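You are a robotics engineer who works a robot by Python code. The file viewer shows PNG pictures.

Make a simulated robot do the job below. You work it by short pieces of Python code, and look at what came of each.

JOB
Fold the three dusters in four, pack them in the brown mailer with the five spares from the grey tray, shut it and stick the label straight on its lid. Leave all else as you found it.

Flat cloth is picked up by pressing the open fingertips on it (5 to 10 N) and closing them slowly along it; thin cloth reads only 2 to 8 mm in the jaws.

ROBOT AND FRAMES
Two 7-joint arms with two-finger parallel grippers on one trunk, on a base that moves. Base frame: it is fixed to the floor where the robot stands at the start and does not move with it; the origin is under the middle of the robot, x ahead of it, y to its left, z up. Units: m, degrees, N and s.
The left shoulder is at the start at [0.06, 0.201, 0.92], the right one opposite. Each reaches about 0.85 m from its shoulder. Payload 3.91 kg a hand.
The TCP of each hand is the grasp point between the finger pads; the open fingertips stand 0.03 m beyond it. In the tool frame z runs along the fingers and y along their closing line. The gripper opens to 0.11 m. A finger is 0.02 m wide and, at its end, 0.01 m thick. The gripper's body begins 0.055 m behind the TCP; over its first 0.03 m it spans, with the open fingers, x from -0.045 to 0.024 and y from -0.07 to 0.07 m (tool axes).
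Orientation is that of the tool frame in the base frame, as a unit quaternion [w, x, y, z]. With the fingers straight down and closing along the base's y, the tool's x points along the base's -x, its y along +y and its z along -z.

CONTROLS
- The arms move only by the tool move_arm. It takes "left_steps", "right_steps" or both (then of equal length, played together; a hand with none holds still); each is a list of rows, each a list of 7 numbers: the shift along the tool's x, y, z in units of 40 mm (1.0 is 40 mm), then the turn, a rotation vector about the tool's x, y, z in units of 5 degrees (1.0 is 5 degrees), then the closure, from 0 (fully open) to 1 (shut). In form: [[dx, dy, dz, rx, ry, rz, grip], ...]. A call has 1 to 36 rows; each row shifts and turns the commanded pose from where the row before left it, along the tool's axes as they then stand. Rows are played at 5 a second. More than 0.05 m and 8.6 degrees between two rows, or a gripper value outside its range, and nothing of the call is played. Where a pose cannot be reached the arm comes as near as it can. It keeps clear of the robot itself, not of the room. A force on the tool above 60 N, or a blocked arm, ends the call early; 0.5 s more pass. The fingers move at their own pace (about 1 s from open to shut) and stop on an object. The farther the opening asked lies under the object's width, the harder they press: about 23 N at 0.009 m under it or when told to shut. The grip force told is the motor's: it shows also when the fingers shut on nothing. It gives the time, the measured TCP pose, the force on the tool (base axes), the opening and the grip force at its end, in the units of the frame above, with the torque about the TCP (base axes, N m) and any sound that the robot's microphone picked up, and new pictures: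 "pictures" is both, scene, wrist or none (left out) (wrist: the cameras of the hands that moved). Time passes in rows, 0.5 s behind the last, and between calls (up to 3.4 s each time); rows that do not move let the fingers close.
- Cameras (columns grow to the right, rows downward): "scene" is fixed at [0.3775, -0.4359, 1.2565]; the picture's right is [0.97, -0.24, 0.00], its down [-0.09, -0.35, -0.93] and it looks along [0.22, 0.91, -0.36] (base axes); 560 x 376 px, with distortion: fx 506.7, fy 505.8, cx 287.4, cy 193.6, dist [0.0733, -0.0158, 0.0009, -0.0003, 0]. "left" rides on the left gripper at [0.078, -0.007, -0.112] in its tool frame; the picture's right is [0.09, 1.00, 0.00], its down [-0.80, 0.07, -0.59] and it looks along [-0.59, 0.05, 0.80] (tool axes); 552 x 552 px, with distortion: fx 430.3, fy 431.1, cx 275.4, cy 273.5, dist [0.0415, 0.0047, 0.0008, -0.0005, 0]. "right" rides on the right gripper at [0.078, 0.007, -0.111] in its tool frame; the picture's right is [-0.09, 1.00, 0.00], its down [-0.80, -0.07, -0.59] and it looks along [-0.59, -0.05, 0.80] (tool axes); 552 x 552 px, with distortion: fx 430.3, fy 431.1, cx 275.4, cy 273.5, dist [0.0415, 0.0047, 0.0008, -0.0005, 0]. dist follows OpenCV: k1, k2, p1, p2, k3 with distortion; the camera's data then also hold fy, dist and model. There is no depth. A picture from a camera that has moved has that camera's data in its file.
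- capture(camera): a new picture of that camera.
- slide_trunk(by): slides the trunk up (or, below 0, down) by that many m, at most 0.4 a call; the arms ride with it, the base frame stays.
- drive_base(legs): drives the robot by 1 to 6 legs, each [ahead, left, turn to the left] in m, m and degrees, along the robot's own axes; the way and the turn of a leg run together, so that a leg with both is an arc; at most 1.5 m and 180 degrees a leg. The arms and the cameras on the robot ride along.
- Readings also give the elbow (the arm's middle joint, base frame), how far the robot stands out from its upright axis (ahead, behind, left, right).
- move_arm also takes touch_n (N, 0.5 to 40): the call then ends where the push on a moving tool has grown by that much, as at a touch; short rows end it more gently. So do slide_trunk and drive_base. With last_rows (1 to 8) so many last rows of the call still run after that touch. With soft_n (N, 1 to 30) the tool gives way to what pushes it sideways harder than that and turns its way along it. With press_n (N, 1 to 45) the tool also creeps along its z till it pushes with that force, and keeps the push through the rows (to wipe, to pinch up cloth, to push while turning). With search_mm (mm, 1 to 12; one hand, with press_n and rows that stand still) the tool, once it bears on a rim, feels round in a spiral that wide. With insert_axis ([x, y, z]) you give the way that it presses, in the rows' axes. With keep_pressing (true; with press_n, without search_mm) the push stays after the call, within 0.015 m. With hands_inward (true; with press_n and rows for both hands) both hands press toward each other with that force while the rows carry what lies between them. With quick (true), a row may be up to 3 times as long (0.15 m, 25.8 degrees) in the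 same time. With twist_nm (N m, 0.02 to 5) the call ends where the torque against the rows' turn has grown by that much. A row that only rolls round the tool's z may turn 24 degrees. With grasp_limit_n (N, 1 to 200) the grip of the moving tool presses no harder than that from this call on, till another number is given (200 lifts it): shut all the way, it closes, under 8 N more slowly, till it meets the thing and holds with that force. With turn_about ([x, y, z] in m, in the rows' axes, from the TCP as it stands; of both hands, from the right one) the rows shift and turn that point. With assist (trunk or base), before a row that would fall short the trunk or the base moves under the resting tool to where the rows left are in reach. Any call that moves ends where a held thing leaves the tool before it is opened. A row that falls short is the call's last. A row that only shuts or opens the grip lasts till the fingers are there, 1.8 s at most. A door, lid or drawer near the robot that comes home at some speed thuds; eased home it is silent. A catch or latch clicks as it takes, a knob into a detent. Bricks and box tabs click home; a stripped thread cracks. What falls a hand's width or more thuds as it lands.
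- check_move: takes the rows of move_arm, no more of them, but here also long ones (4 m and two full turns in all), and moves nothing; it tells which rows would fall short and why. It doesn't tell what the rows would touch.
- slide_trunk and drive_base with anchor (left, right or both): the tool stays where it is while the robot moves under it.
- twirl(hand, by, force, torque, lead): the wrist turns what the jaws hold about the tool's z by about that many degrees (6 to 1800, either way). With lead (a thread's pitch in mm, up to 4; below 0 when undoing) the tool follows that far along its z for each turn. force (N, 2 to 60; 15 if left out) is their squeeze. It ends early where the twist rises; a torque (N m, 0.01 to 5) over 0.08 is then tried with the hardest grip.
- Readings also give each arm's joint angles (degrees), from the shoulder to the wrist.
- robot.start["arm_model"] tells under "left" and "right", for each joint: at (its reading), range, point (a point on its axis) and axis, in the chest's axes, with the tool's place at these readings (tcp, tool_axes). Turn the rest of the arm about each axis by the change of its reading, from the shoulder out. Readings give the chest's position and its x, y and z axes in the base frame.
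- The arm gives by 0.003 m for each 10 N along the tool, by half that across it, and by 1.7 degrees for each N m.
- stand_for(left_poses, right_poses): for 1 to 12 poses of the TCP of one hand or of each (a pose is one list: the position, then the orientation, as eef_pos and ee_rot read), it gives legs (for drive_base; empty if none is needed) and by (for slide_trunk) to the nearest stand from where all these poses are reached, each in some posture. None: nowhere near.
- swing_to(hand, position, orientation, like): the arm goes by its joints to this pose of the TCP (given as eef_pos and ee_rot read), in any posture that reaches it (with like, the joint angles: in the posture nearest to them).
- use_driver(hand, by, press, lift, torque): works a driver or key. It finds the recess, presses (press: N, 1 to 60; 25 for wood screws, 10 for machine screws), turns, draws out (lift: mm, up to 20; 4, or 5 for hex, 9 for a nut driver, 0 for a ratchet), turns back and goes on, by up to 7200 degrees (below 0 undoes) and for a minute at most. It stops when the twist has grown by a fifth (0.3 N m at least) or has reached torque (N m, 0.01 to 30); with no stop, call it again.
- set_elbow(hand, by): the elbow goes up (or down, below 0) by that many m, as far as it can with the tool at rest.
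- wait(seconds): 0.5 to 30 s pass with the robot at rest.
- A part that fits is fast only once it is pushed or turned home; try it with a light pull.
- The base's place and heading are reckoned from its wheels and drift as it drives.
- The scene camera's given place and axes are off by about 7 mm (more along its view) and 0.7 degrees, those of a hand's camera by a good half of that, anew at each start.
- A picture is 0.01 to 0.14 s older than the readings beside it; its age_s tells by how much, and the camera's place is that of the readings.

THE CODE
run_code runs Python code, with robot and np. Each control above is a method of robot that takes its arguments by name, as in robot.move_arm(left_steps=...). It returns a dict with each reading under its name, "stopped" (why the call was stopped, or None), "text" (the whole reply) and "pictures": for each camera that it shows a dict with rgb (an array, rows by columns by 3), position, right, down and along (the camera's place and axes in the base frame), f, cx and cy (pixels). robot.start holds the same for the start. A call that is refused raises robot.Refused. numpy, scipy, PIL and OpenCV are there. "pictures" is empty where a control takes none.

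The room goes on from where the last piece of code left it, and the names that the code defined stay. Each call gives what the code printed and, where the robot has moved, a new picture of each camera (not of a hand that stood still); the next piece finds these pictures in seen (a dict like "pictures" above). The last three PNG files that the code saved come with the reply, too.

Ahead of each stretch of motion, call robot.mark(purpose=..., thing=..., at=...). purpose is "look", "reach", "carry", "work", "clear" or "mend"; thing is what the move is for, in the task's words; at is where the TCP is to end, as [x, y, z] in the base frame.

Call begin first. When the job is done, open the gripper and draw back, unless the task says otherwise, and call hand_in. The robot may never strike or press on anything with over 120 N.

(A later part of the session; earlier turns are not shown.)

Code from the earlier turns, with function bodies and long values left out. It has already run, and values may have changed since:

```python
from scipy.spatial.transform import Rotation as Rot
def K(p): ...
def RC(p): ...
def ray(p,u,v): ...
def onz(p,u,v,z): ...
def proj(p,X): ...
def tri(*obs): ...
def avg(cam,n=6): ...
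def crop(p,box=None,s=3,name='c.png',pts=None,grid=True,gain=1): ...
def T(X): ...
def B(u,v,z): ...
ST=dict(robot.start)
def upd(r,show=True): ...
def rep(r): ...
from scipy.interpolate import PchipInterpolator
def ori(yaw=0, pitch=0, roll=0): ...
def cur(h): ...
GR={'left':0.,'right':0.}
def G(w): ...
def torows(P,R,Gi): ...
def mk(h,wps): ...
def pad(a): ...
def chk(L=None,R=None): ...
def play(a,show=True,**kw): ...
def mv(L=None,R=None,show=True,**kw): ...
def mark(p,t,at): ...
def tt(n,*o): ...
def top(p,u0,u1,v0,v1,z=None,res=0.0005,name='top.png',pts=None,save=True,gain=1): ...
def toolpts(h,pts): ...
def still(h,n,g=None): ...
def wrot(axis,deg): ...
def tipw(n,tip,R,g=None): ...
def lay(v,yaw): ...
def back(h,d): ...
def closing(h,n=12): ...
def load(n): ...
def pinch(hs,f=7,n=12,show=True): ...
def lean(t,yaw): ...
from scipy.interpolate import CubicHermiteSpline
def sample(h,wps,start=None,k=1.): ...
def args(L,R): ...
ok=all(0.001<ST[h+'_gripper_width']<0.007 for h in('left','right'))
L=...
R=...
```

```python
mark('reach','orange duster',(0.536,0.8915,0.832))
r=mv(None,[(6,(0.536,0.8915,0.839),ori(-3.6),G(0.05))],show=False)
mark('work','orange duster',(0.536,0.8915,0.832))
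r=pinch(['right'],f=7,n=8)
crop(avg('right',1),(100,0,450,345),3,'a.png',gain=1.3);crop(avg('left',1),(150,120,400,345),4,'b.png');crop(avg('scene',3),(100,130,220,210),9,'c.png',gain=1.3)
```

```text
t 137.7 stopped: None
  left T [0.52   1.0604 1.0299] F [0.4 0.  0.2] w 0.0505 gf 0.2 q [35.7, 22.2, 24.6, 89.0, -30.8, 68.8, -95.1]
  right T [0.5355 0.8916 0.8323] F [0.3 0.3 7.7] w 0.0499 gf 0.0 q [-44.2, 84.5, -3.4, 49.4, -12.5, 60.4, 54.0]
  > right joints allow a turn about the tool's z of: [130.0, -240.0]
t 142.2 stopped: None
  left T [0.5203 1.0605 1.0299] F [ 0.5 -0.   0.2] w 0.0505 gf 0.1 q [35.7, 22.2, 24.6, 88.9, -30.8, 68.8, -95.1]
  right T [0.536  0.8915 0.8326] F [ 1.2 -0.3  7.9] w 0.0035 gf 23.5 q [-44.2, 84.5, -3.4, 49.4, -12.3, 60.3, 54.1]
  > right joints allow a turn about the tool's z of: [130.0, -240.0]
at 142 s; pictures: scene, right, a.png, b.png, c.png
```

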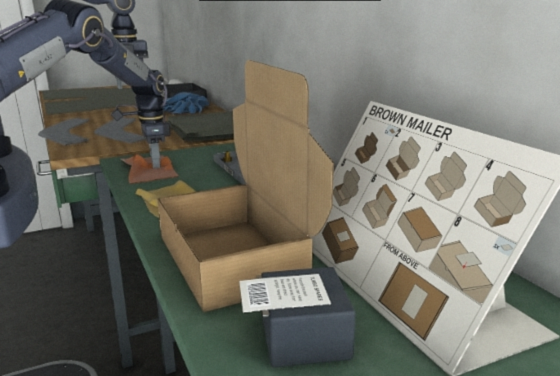

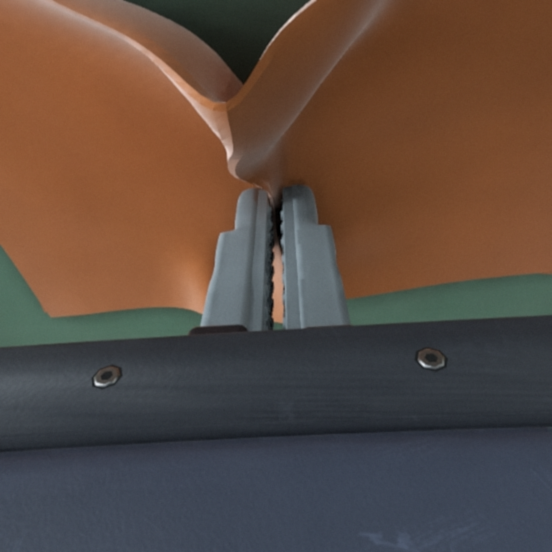

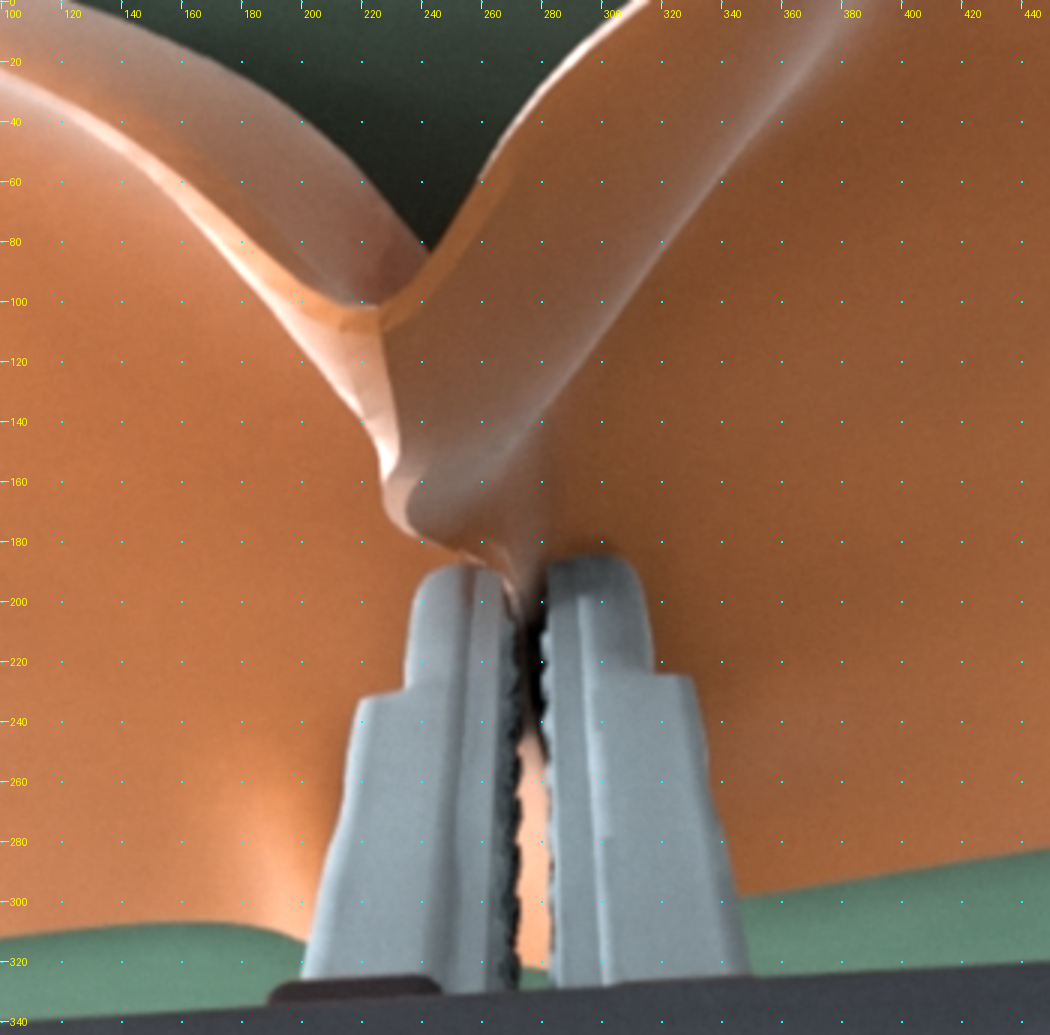

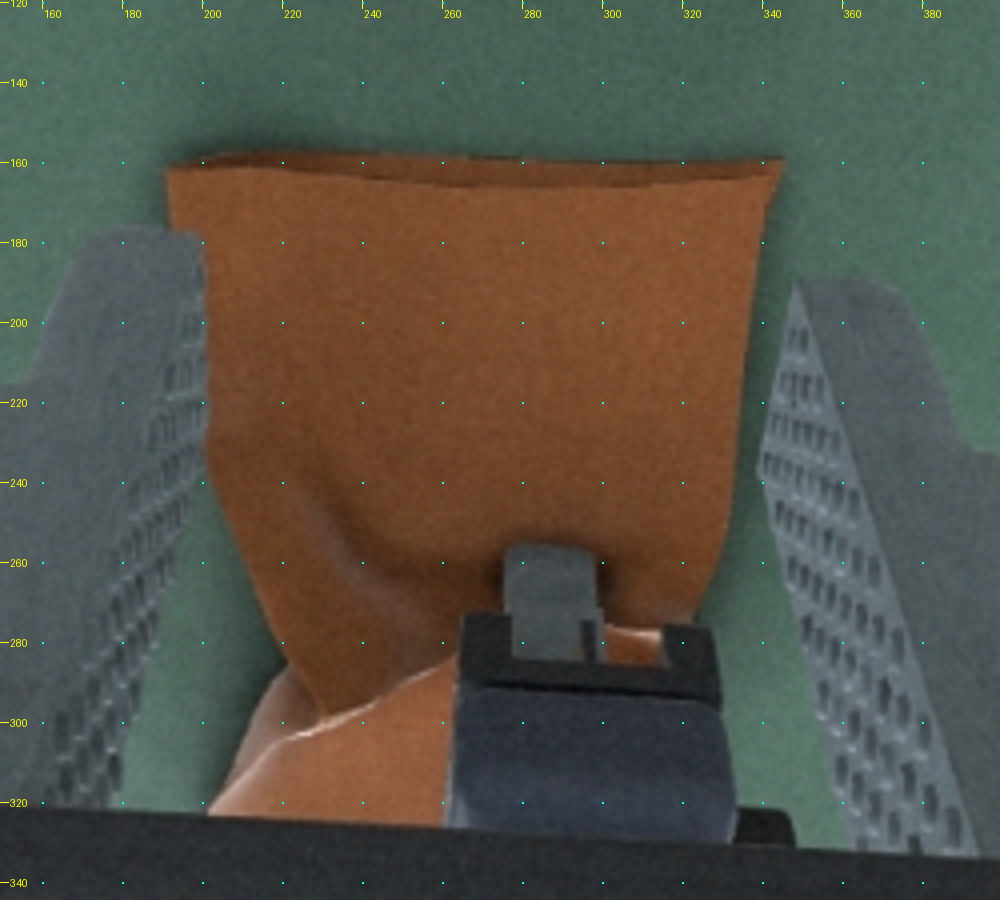

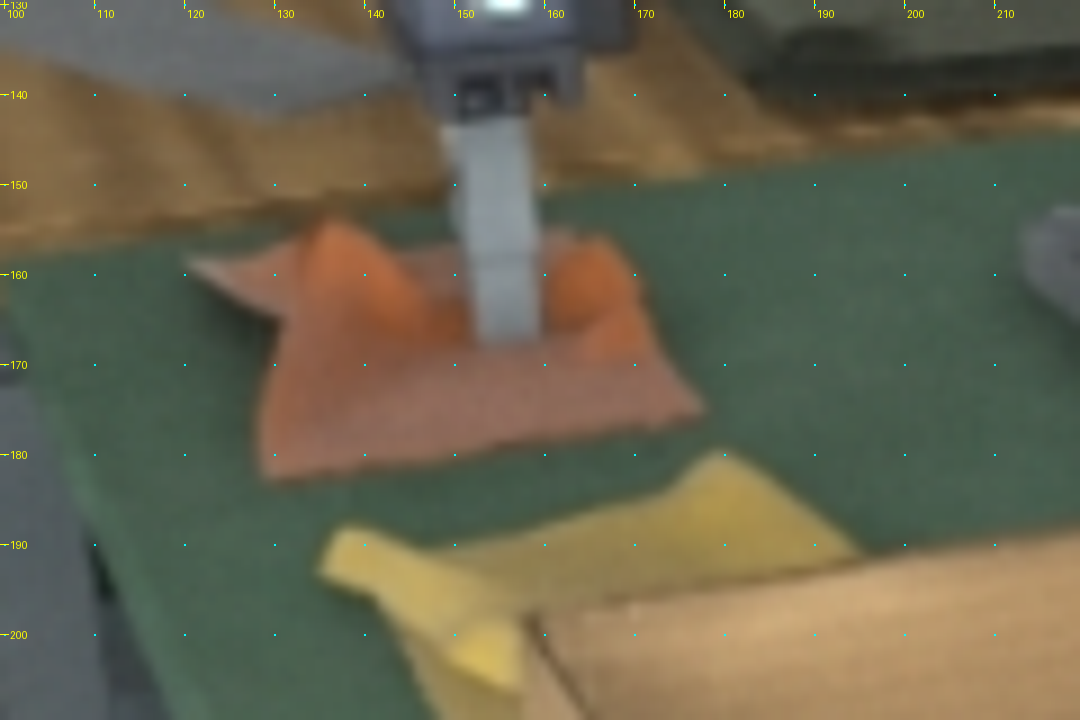

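```python
mark('carry','orange duster',(0.55,0.29,0.85))
r=mv(None,[(5,(0.536,0.8915,0.885),None,None)])
crop(avg('left',1),(150,120,400,345),4,'b.png');crop(avg('scene',3),(100,130,220,210),9,'c.png',gain=1.3)
```

```text
t 143.6 stopped: None
  left T [0.5204 1.0606 1.0299] F [0.3 0.  0.2] w 0.0505 gf 0.1 q [35.7, 22.1, 24.6, 89.0, -30.8, 68.8, -95.1]
  right T [0.5354 0.8918 0.8819] F [ 0.2  0.1 -0.4] w 0.0026 gf 22.8 q [-45.4, 79.5, -3.2, 50.1, -11.9, 64.8, 54.0]
  > right joints allow a turn about the tool's z of: [130.0, -240.0]
at 144 s; pictures: scene, right, b.png, c.png
```

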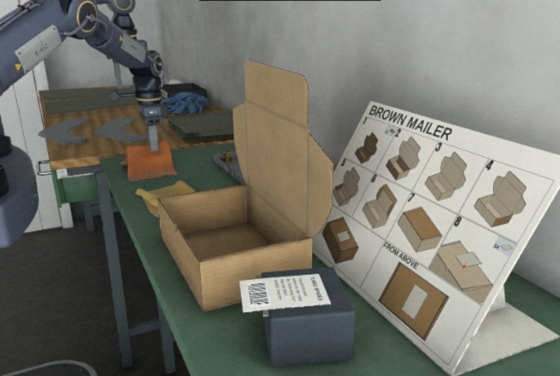

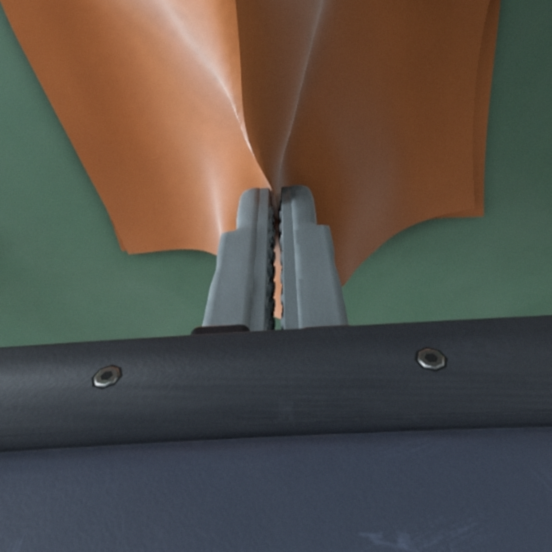

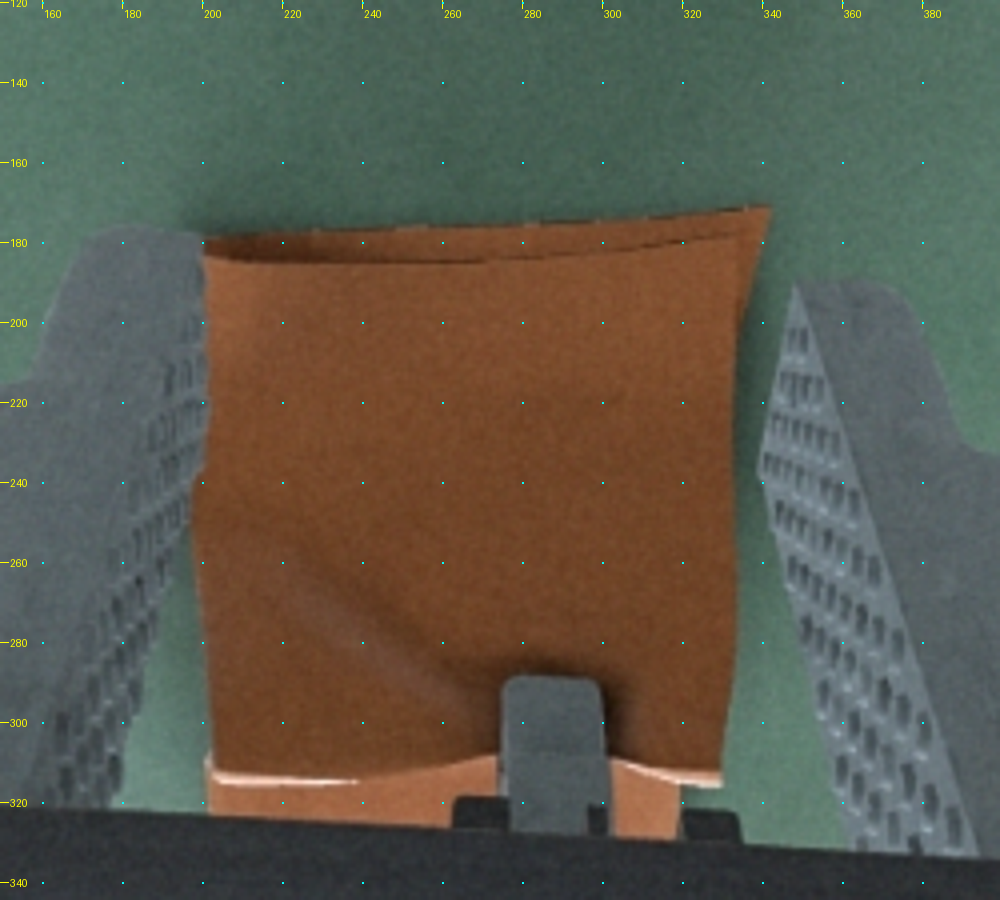

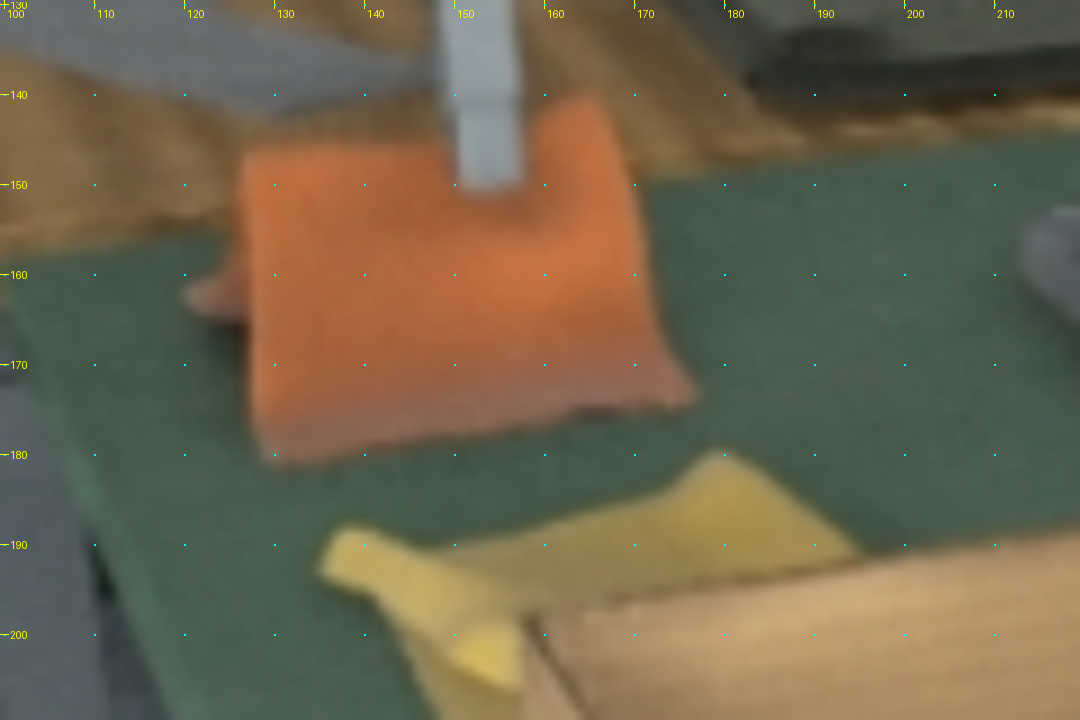

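```python
r=mv(None,[(4,(0.536,0.8915,0.922),None,None)])
crop(avg('left',1),(150,120,400,345),4,'b.png');crop(avg('scene',3),(100,110,220,210),9,'c.png',gain=1.3)
```

```text
t 145.0 stopped: None
  left T [0.5204 1.0606 1.0298] F [0.4 0.1 0.1] w 0.0505 gf 0.2 q [35.7, 22.1, 24.6, 89.0, -30.8, 68.8, -95.1]
  right T [0.536  0.8921 0.9219] F [ 0.   0.1 -0.3] w 0.0026 gf 22.8 q [-46.2, 76.2, -3.0, 49.1, -11.5, 69.2, 53.8]
  > right joints allow a turn about the tool's z of: [130.0, -240.0]
at 145 s; pictures: scene, right, b.png, c.png
```

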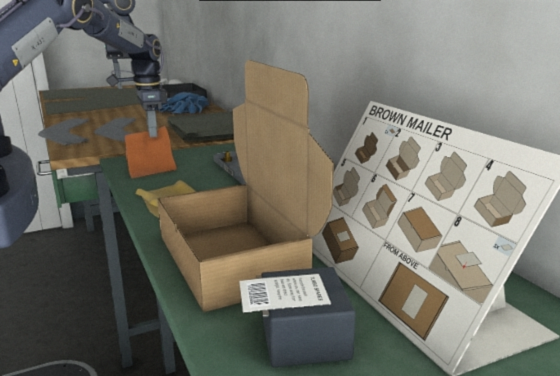

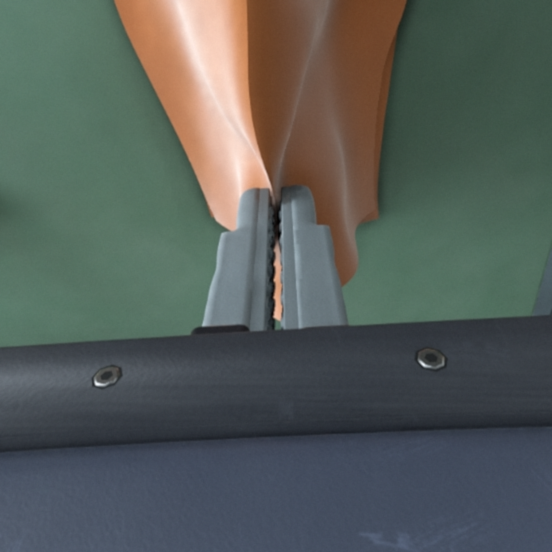

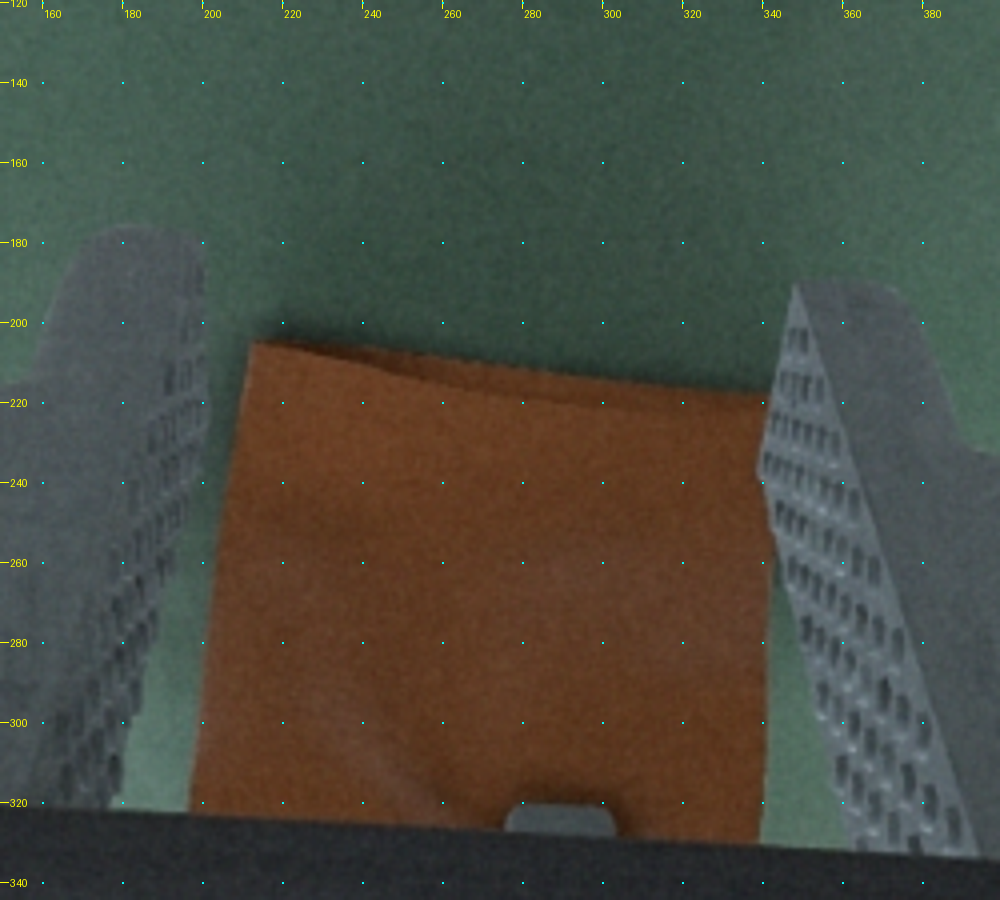

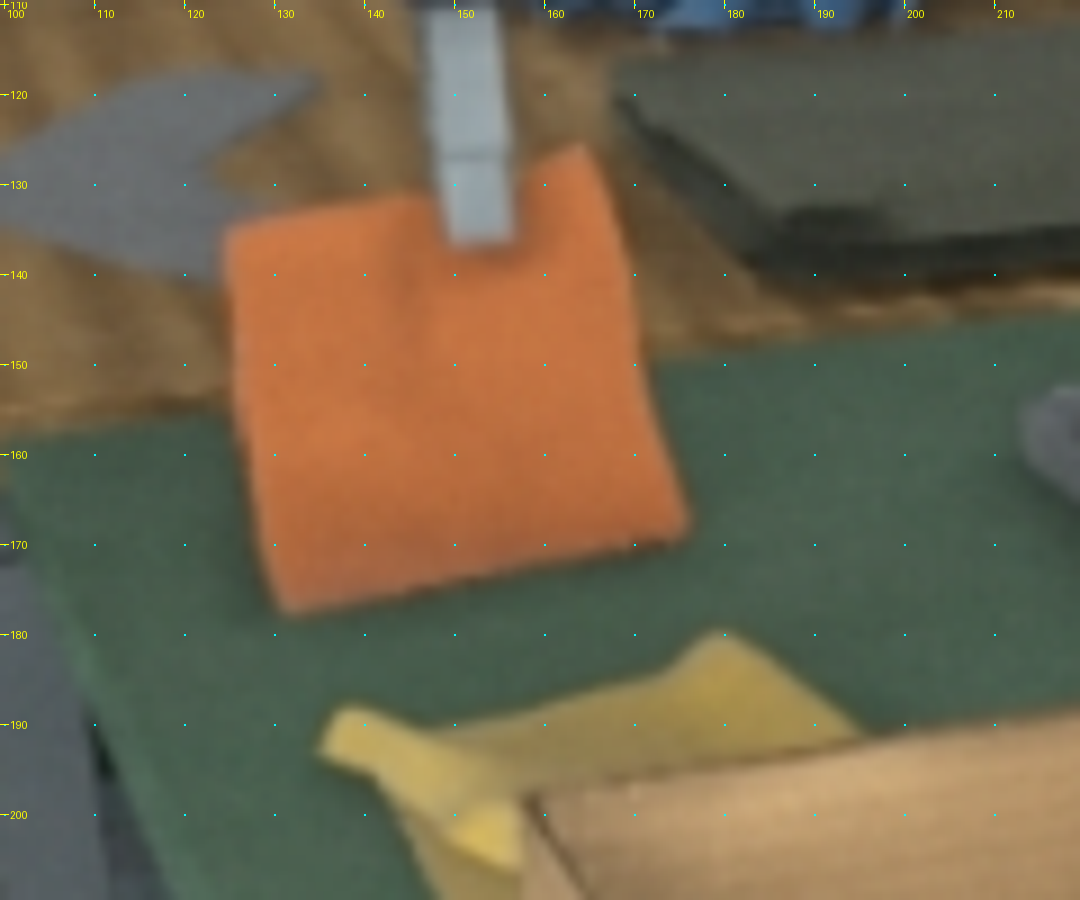

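```python
R=[(5,(0.535,0.87,1.02),None,None),(8,(0.53,0.58,1.06),ori(0),None),(8,(0.545,0.36,1.055),ori(0),None)]
chk(None,R)
```

```text
right_steps 21 max step 0.046 0.44999999999999996
every row is in reach
at 145 s; pictures: scene
```

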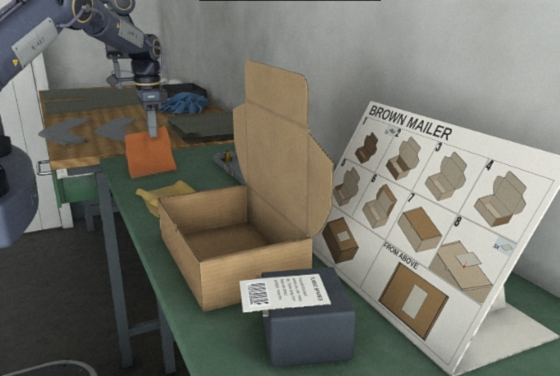

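```python
R=[(6,(0.535,0.86,1.02),None,None),(9,(0.535,0.58,1.06),ori(0),None),(10,(0.548,0.37,1.05),ori(0),None)]
mark('carry','orange duster',(0.55,0.28,0.85))
r=mv(None,R)
crop(avg('scene',1),(140,60,330,320),5,'c.png',gain=1.2)
```

```text
t 150.7 stopped: None
  left T [0.5202 1.0599 1.03  ] F [0.3 0.1 0.1] w 0.0505 gf 0.1 q [35.8, 22.2, 24.6, 88.9, -30.8, 68.8, -95.3]
  right T [0.5499 0.3688 1.0509] F [ 0.   0.1 -0.5] w 0.0026 gf 23.2 q [-5.0, 25.1, -12.8, 85.6, -16.0, 68.6, -1.3]
  > right joints allow a turn about the tool's z of: [230.0, -180.0]
at 151 s; pictures: scene, right, c.png
```

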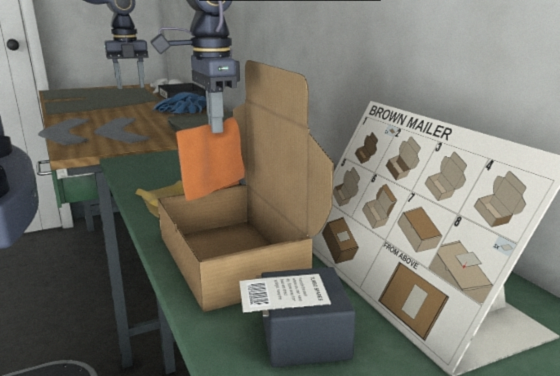

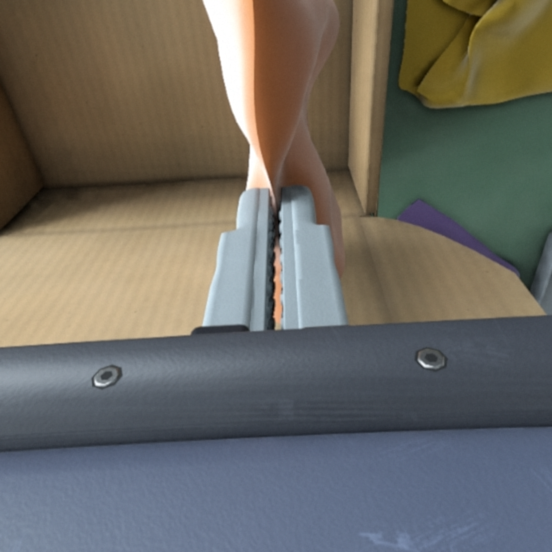

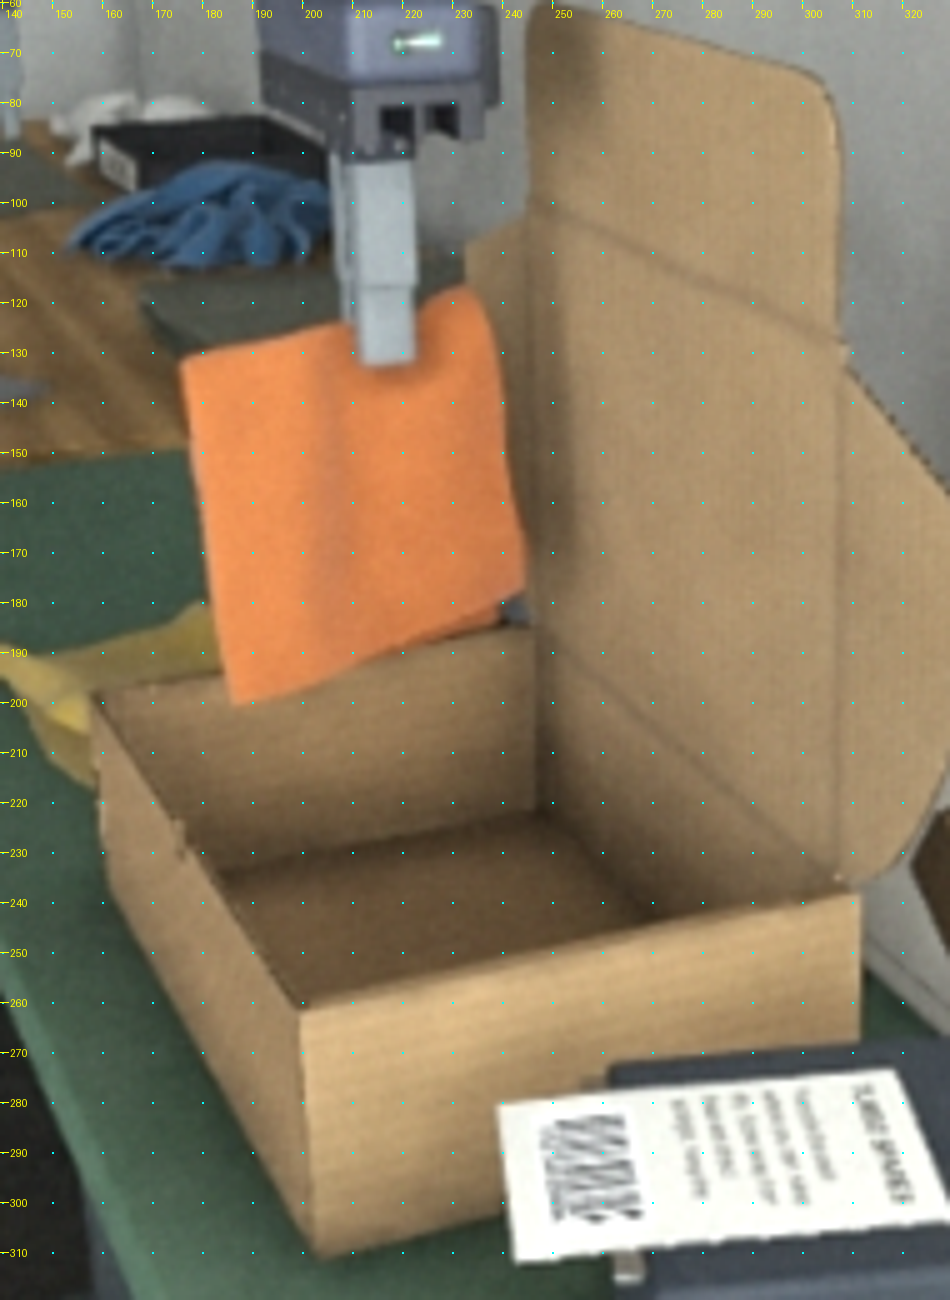

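```python
p=seen['right']
for n,(u,v,z) in dict(BL=(349,168,.804),BR=(43,187,.804),rimL=(378,215,.884),rimLi=(366,215,.884)).items(): print(n,T(onz(p,u,v,z)))
def laybox(u,dz=0,v0=0.398,t=20):
    return [tipw(n,(u,v0+dv,z+dz),wrot((1,0,0),t*s)@ori(0)) for n,dv,z,s in ((5,0,.95,0),(2,-.022,.926,.15),(3,-.056,.894,.45),(3,-.087,.858,.75),(3,-.112,.821,1))]
R=laybox(0.548);print(R[-1][2][:,2]);chk(None,R)
r=mv(None,R)
crop(avg('scene',1),(140,120,330,320),5,'c.png',gain=1.2)
```

```text
BL [0.6259 0.426  0.804 ]
BR [0.6212 0.1537 0.804 ]
rimL [0.6297 0.4364 0.884 ]
rimLi [0.6289 0.4278 0.884 ]
[ 0.      0.342  -0.9397]
right_steps 16 max step 0.0188 2.0
every row is in reach
t 155.7 stopped: None
  left T [0.5203 1.0595 1.0302] F [0.4 0.  0. ] w 0.0505 gf 0.0 q [35.8, 22.2, 24.6, 88.9, -30.8, 68.8, -95.3]
  right T [0.5496 0.2772 0.849 ] F [-0.1 -0.1  0. ] w 0.0026 gf 22.9 q [29.5, 46.8, -2.1, 77.9, 2.0, 55.3, -32.9]
  > right joints allow a turn about the tool's z of: [240.0, -170.0]
at 156 s; pictures: scene, right, c.png
```

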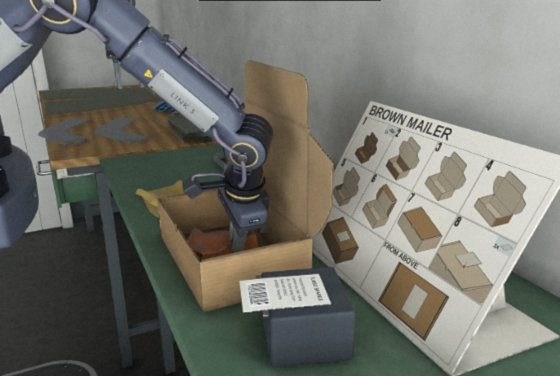

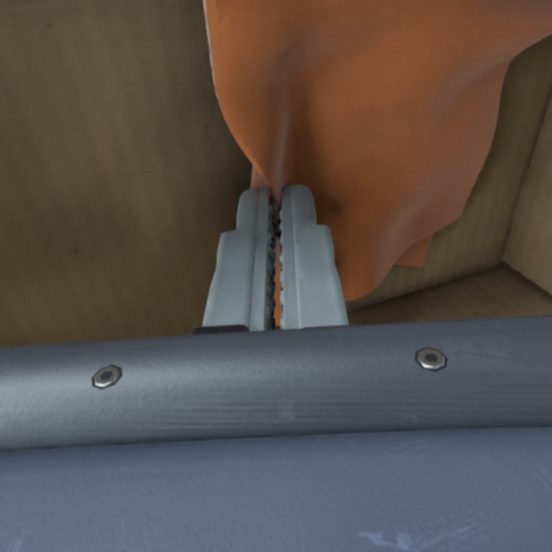

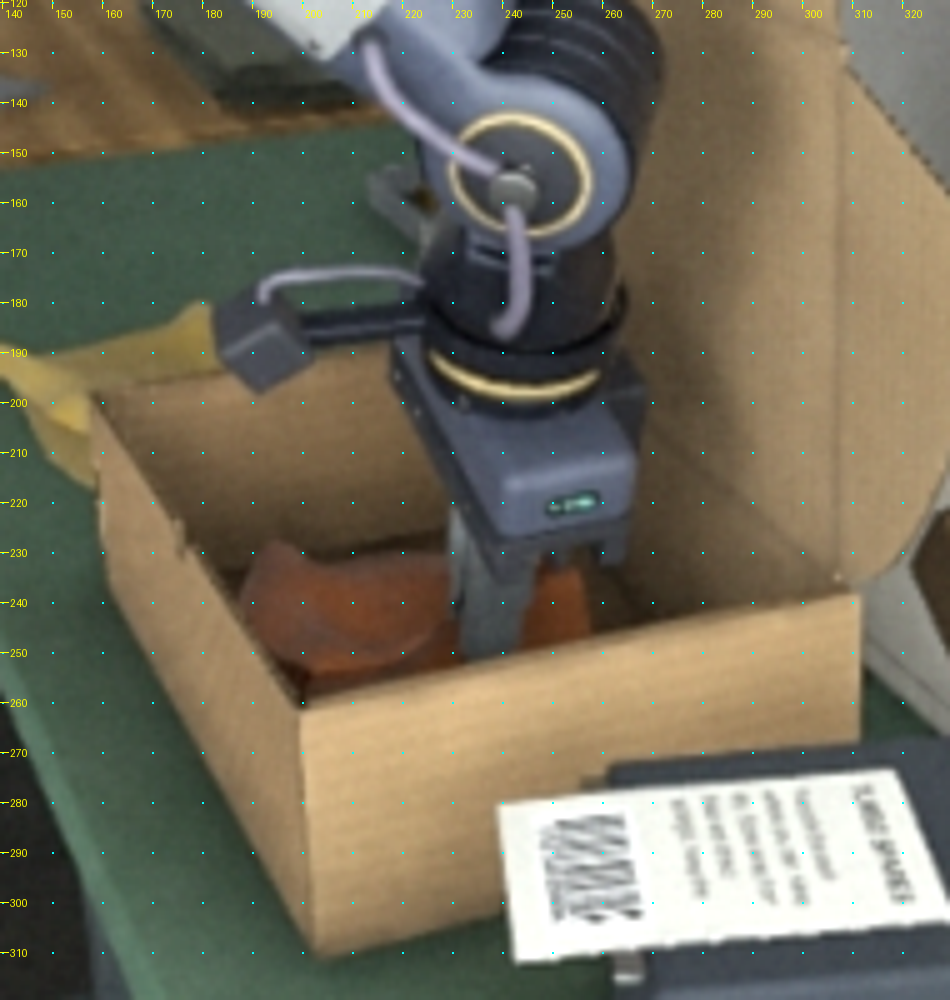

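```python
R=[(2,None,None,G(0.02)),(4,back('right',0.05),None,G(0.022)),(7,(0.50,0.33,1.0),ori(0),G(0.07))]
L=[(13,(0.50,0.74,0.97),ori(-85),G(0.05))]
mark('clear','orange duster',(0.50,0.33,1.0))
r=mv(L,R)
p=avg('right',2);top(p,0.42,0.66,0.14,0.46,z=0.81,name='a.png',res=.0003,gain=1.3)
crop(avg('scene',2),(140,170,330,320),5,'c.png',gain=1.2)
```

```text
t 159.5 stopped: None
  left T [0.4991 0.7413 0.9687] F [0.4 0.1 0. ] w 0.0505 gf 0.1 q [-3.5, 38.3, 25.5, 101.9, -40.1, 59.7, -33.3]
  right T [0.4996 0.3287 0.9993] F [ 0.1  0.1 -0.2] w 0.0696 gf 0.0 q [5.0, 20.7, -10.2, 98.6, -18.6, 57.2, -5.3]
  > left joints allow a turn about the tool's z of: [150.0, -290.0]
  > right joints allow a turn about the tool's z of: [240.0, -180.0]
at 160 s; pictures: scene, right, left, a.png, c.png
```

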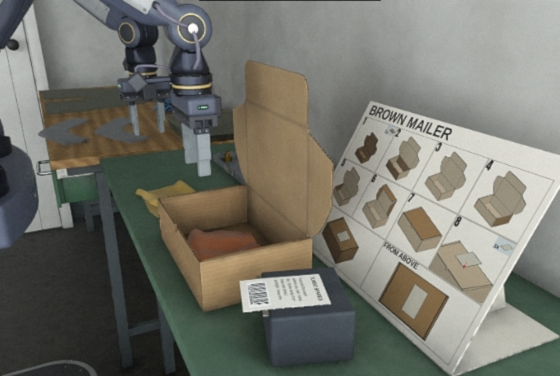

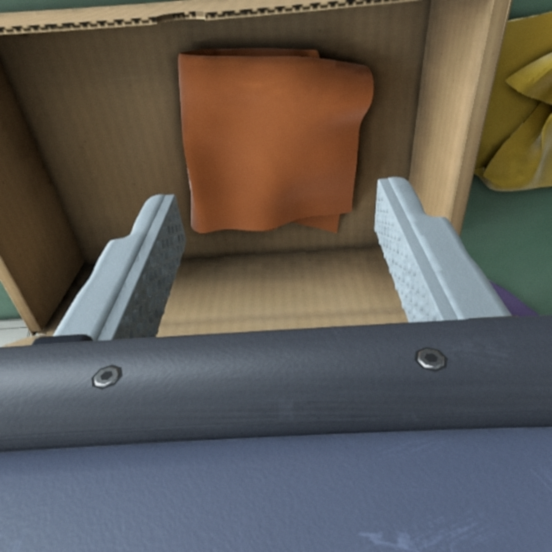

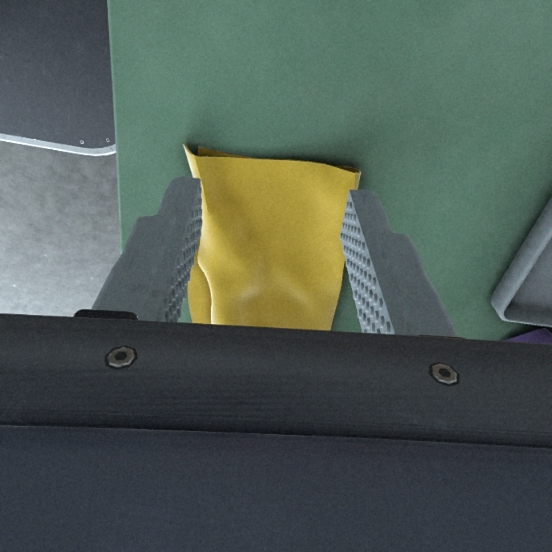

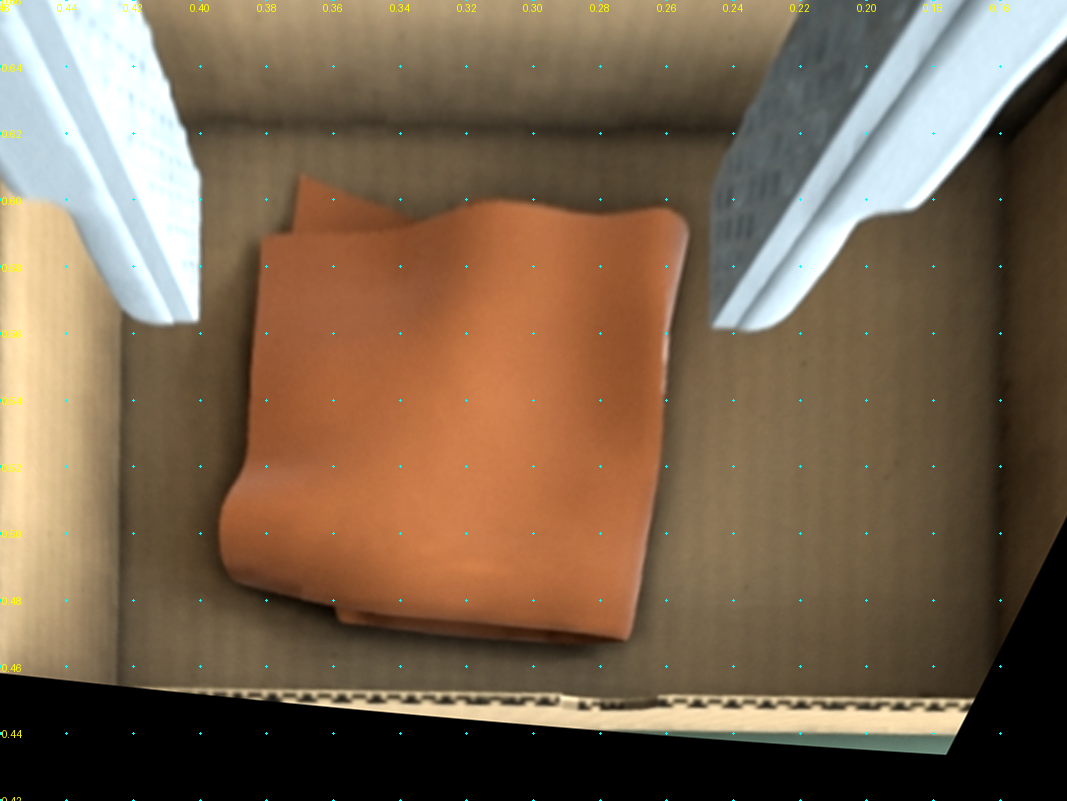

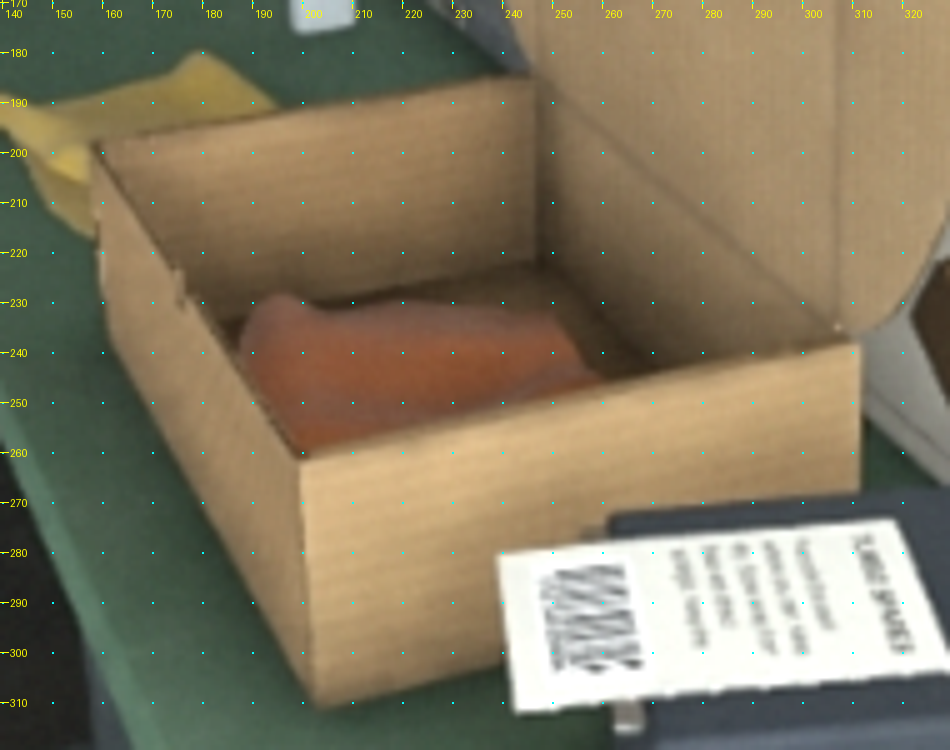

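```python
p=avg('right',4);crop(p,(160,30,400,250),6,'a.png',gain=1.7)
crop(avg('scene',8),(175,215,275,275),12,'c.png',gain=1.8)
```

```text
at 160 s; pictures: a.png, c.png
```

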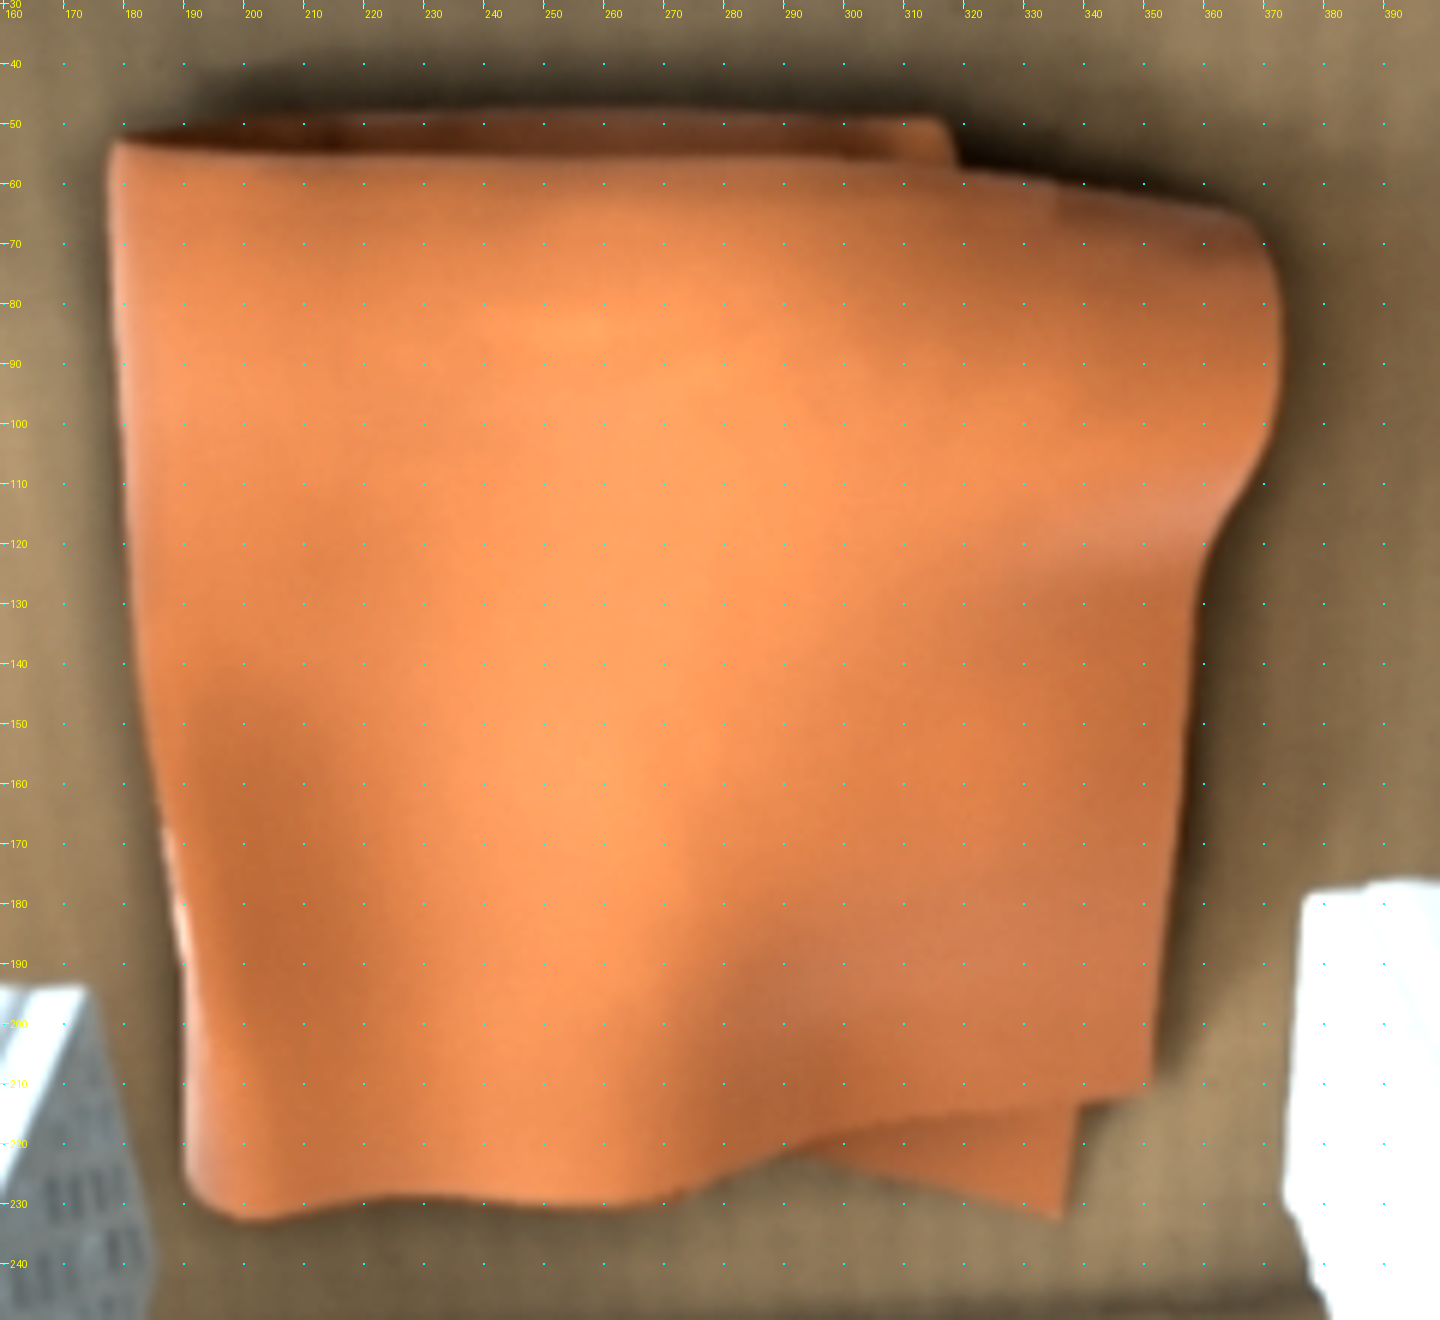

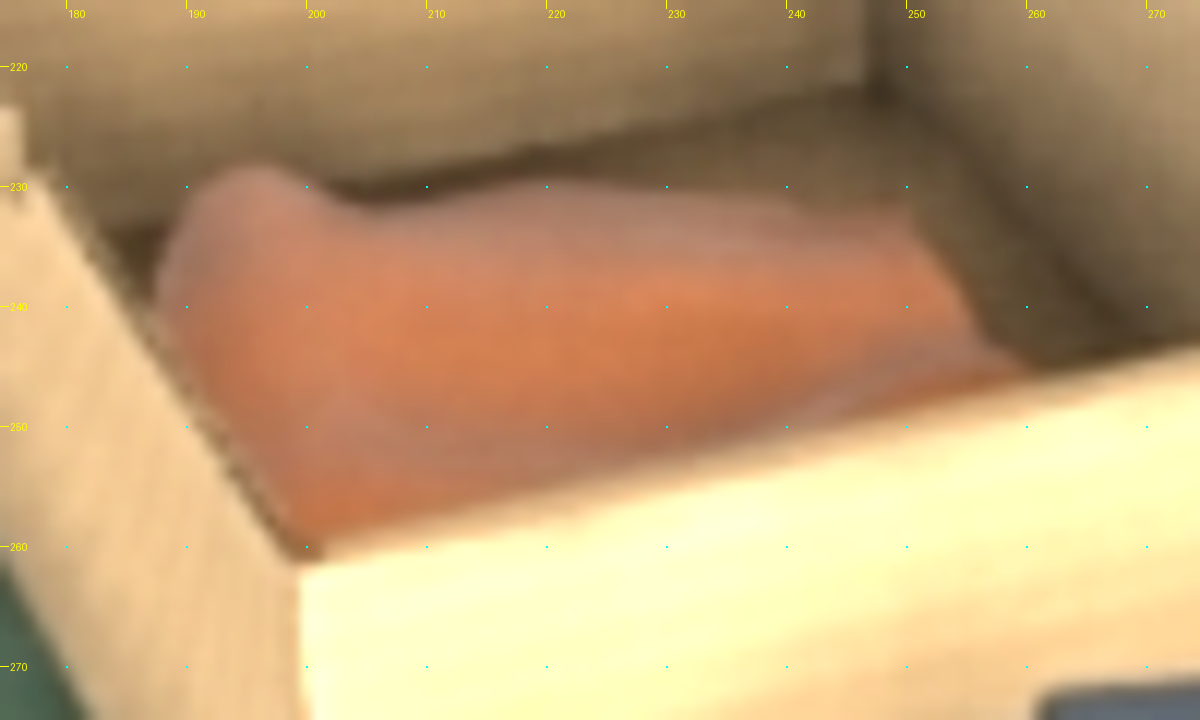

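```python
L=[(12,(0.47,0.695,0.90),ori(-83),G(0.04))]
R=[(7,(0.49,0.48,0.99),ori(55),None),(5,(0.495,0.52,0.90),ori(97),G(0.04))]
mark('mend','yellow duster',(0.495,0.52,0.835))
r=mv(L,R)
pr=avg('right',2);pl=avg('left',2)
top(pr,0.42,0.62,0.44,0.66,z=0.81,name='a.png',res=.00025,gain=1.2);top(pl,0.42,0.62,0.56,0.76,z=0.81,name='b.png',res=.00025,gain=1.1)
```

```text
t 162.4 stopped: None
  left T [0.4708 0.6945 0.901 ] F [ 0.4 -0.1  0.2] w 0.0405 gf 0.1 q [-10.9, 47.1, 20.5, 106.2, -46.0, 48.5, -18.6]
  right T [0.4932 0.5204 0.9001] F [-0.1  0.4  0.1] w 0.0396 gf 0.1 q [-2.0, 38.0, 8.9, 109.1, -38.5, 43.3, -58.1]
  > left joints allow a turn about the tool's z of: [170.0, -280.0]
  > right joints allow a turn about the tool's z of: [310.0, -130.0]
at 162 s; pictures: scene, right, left, a.png, b.png
```

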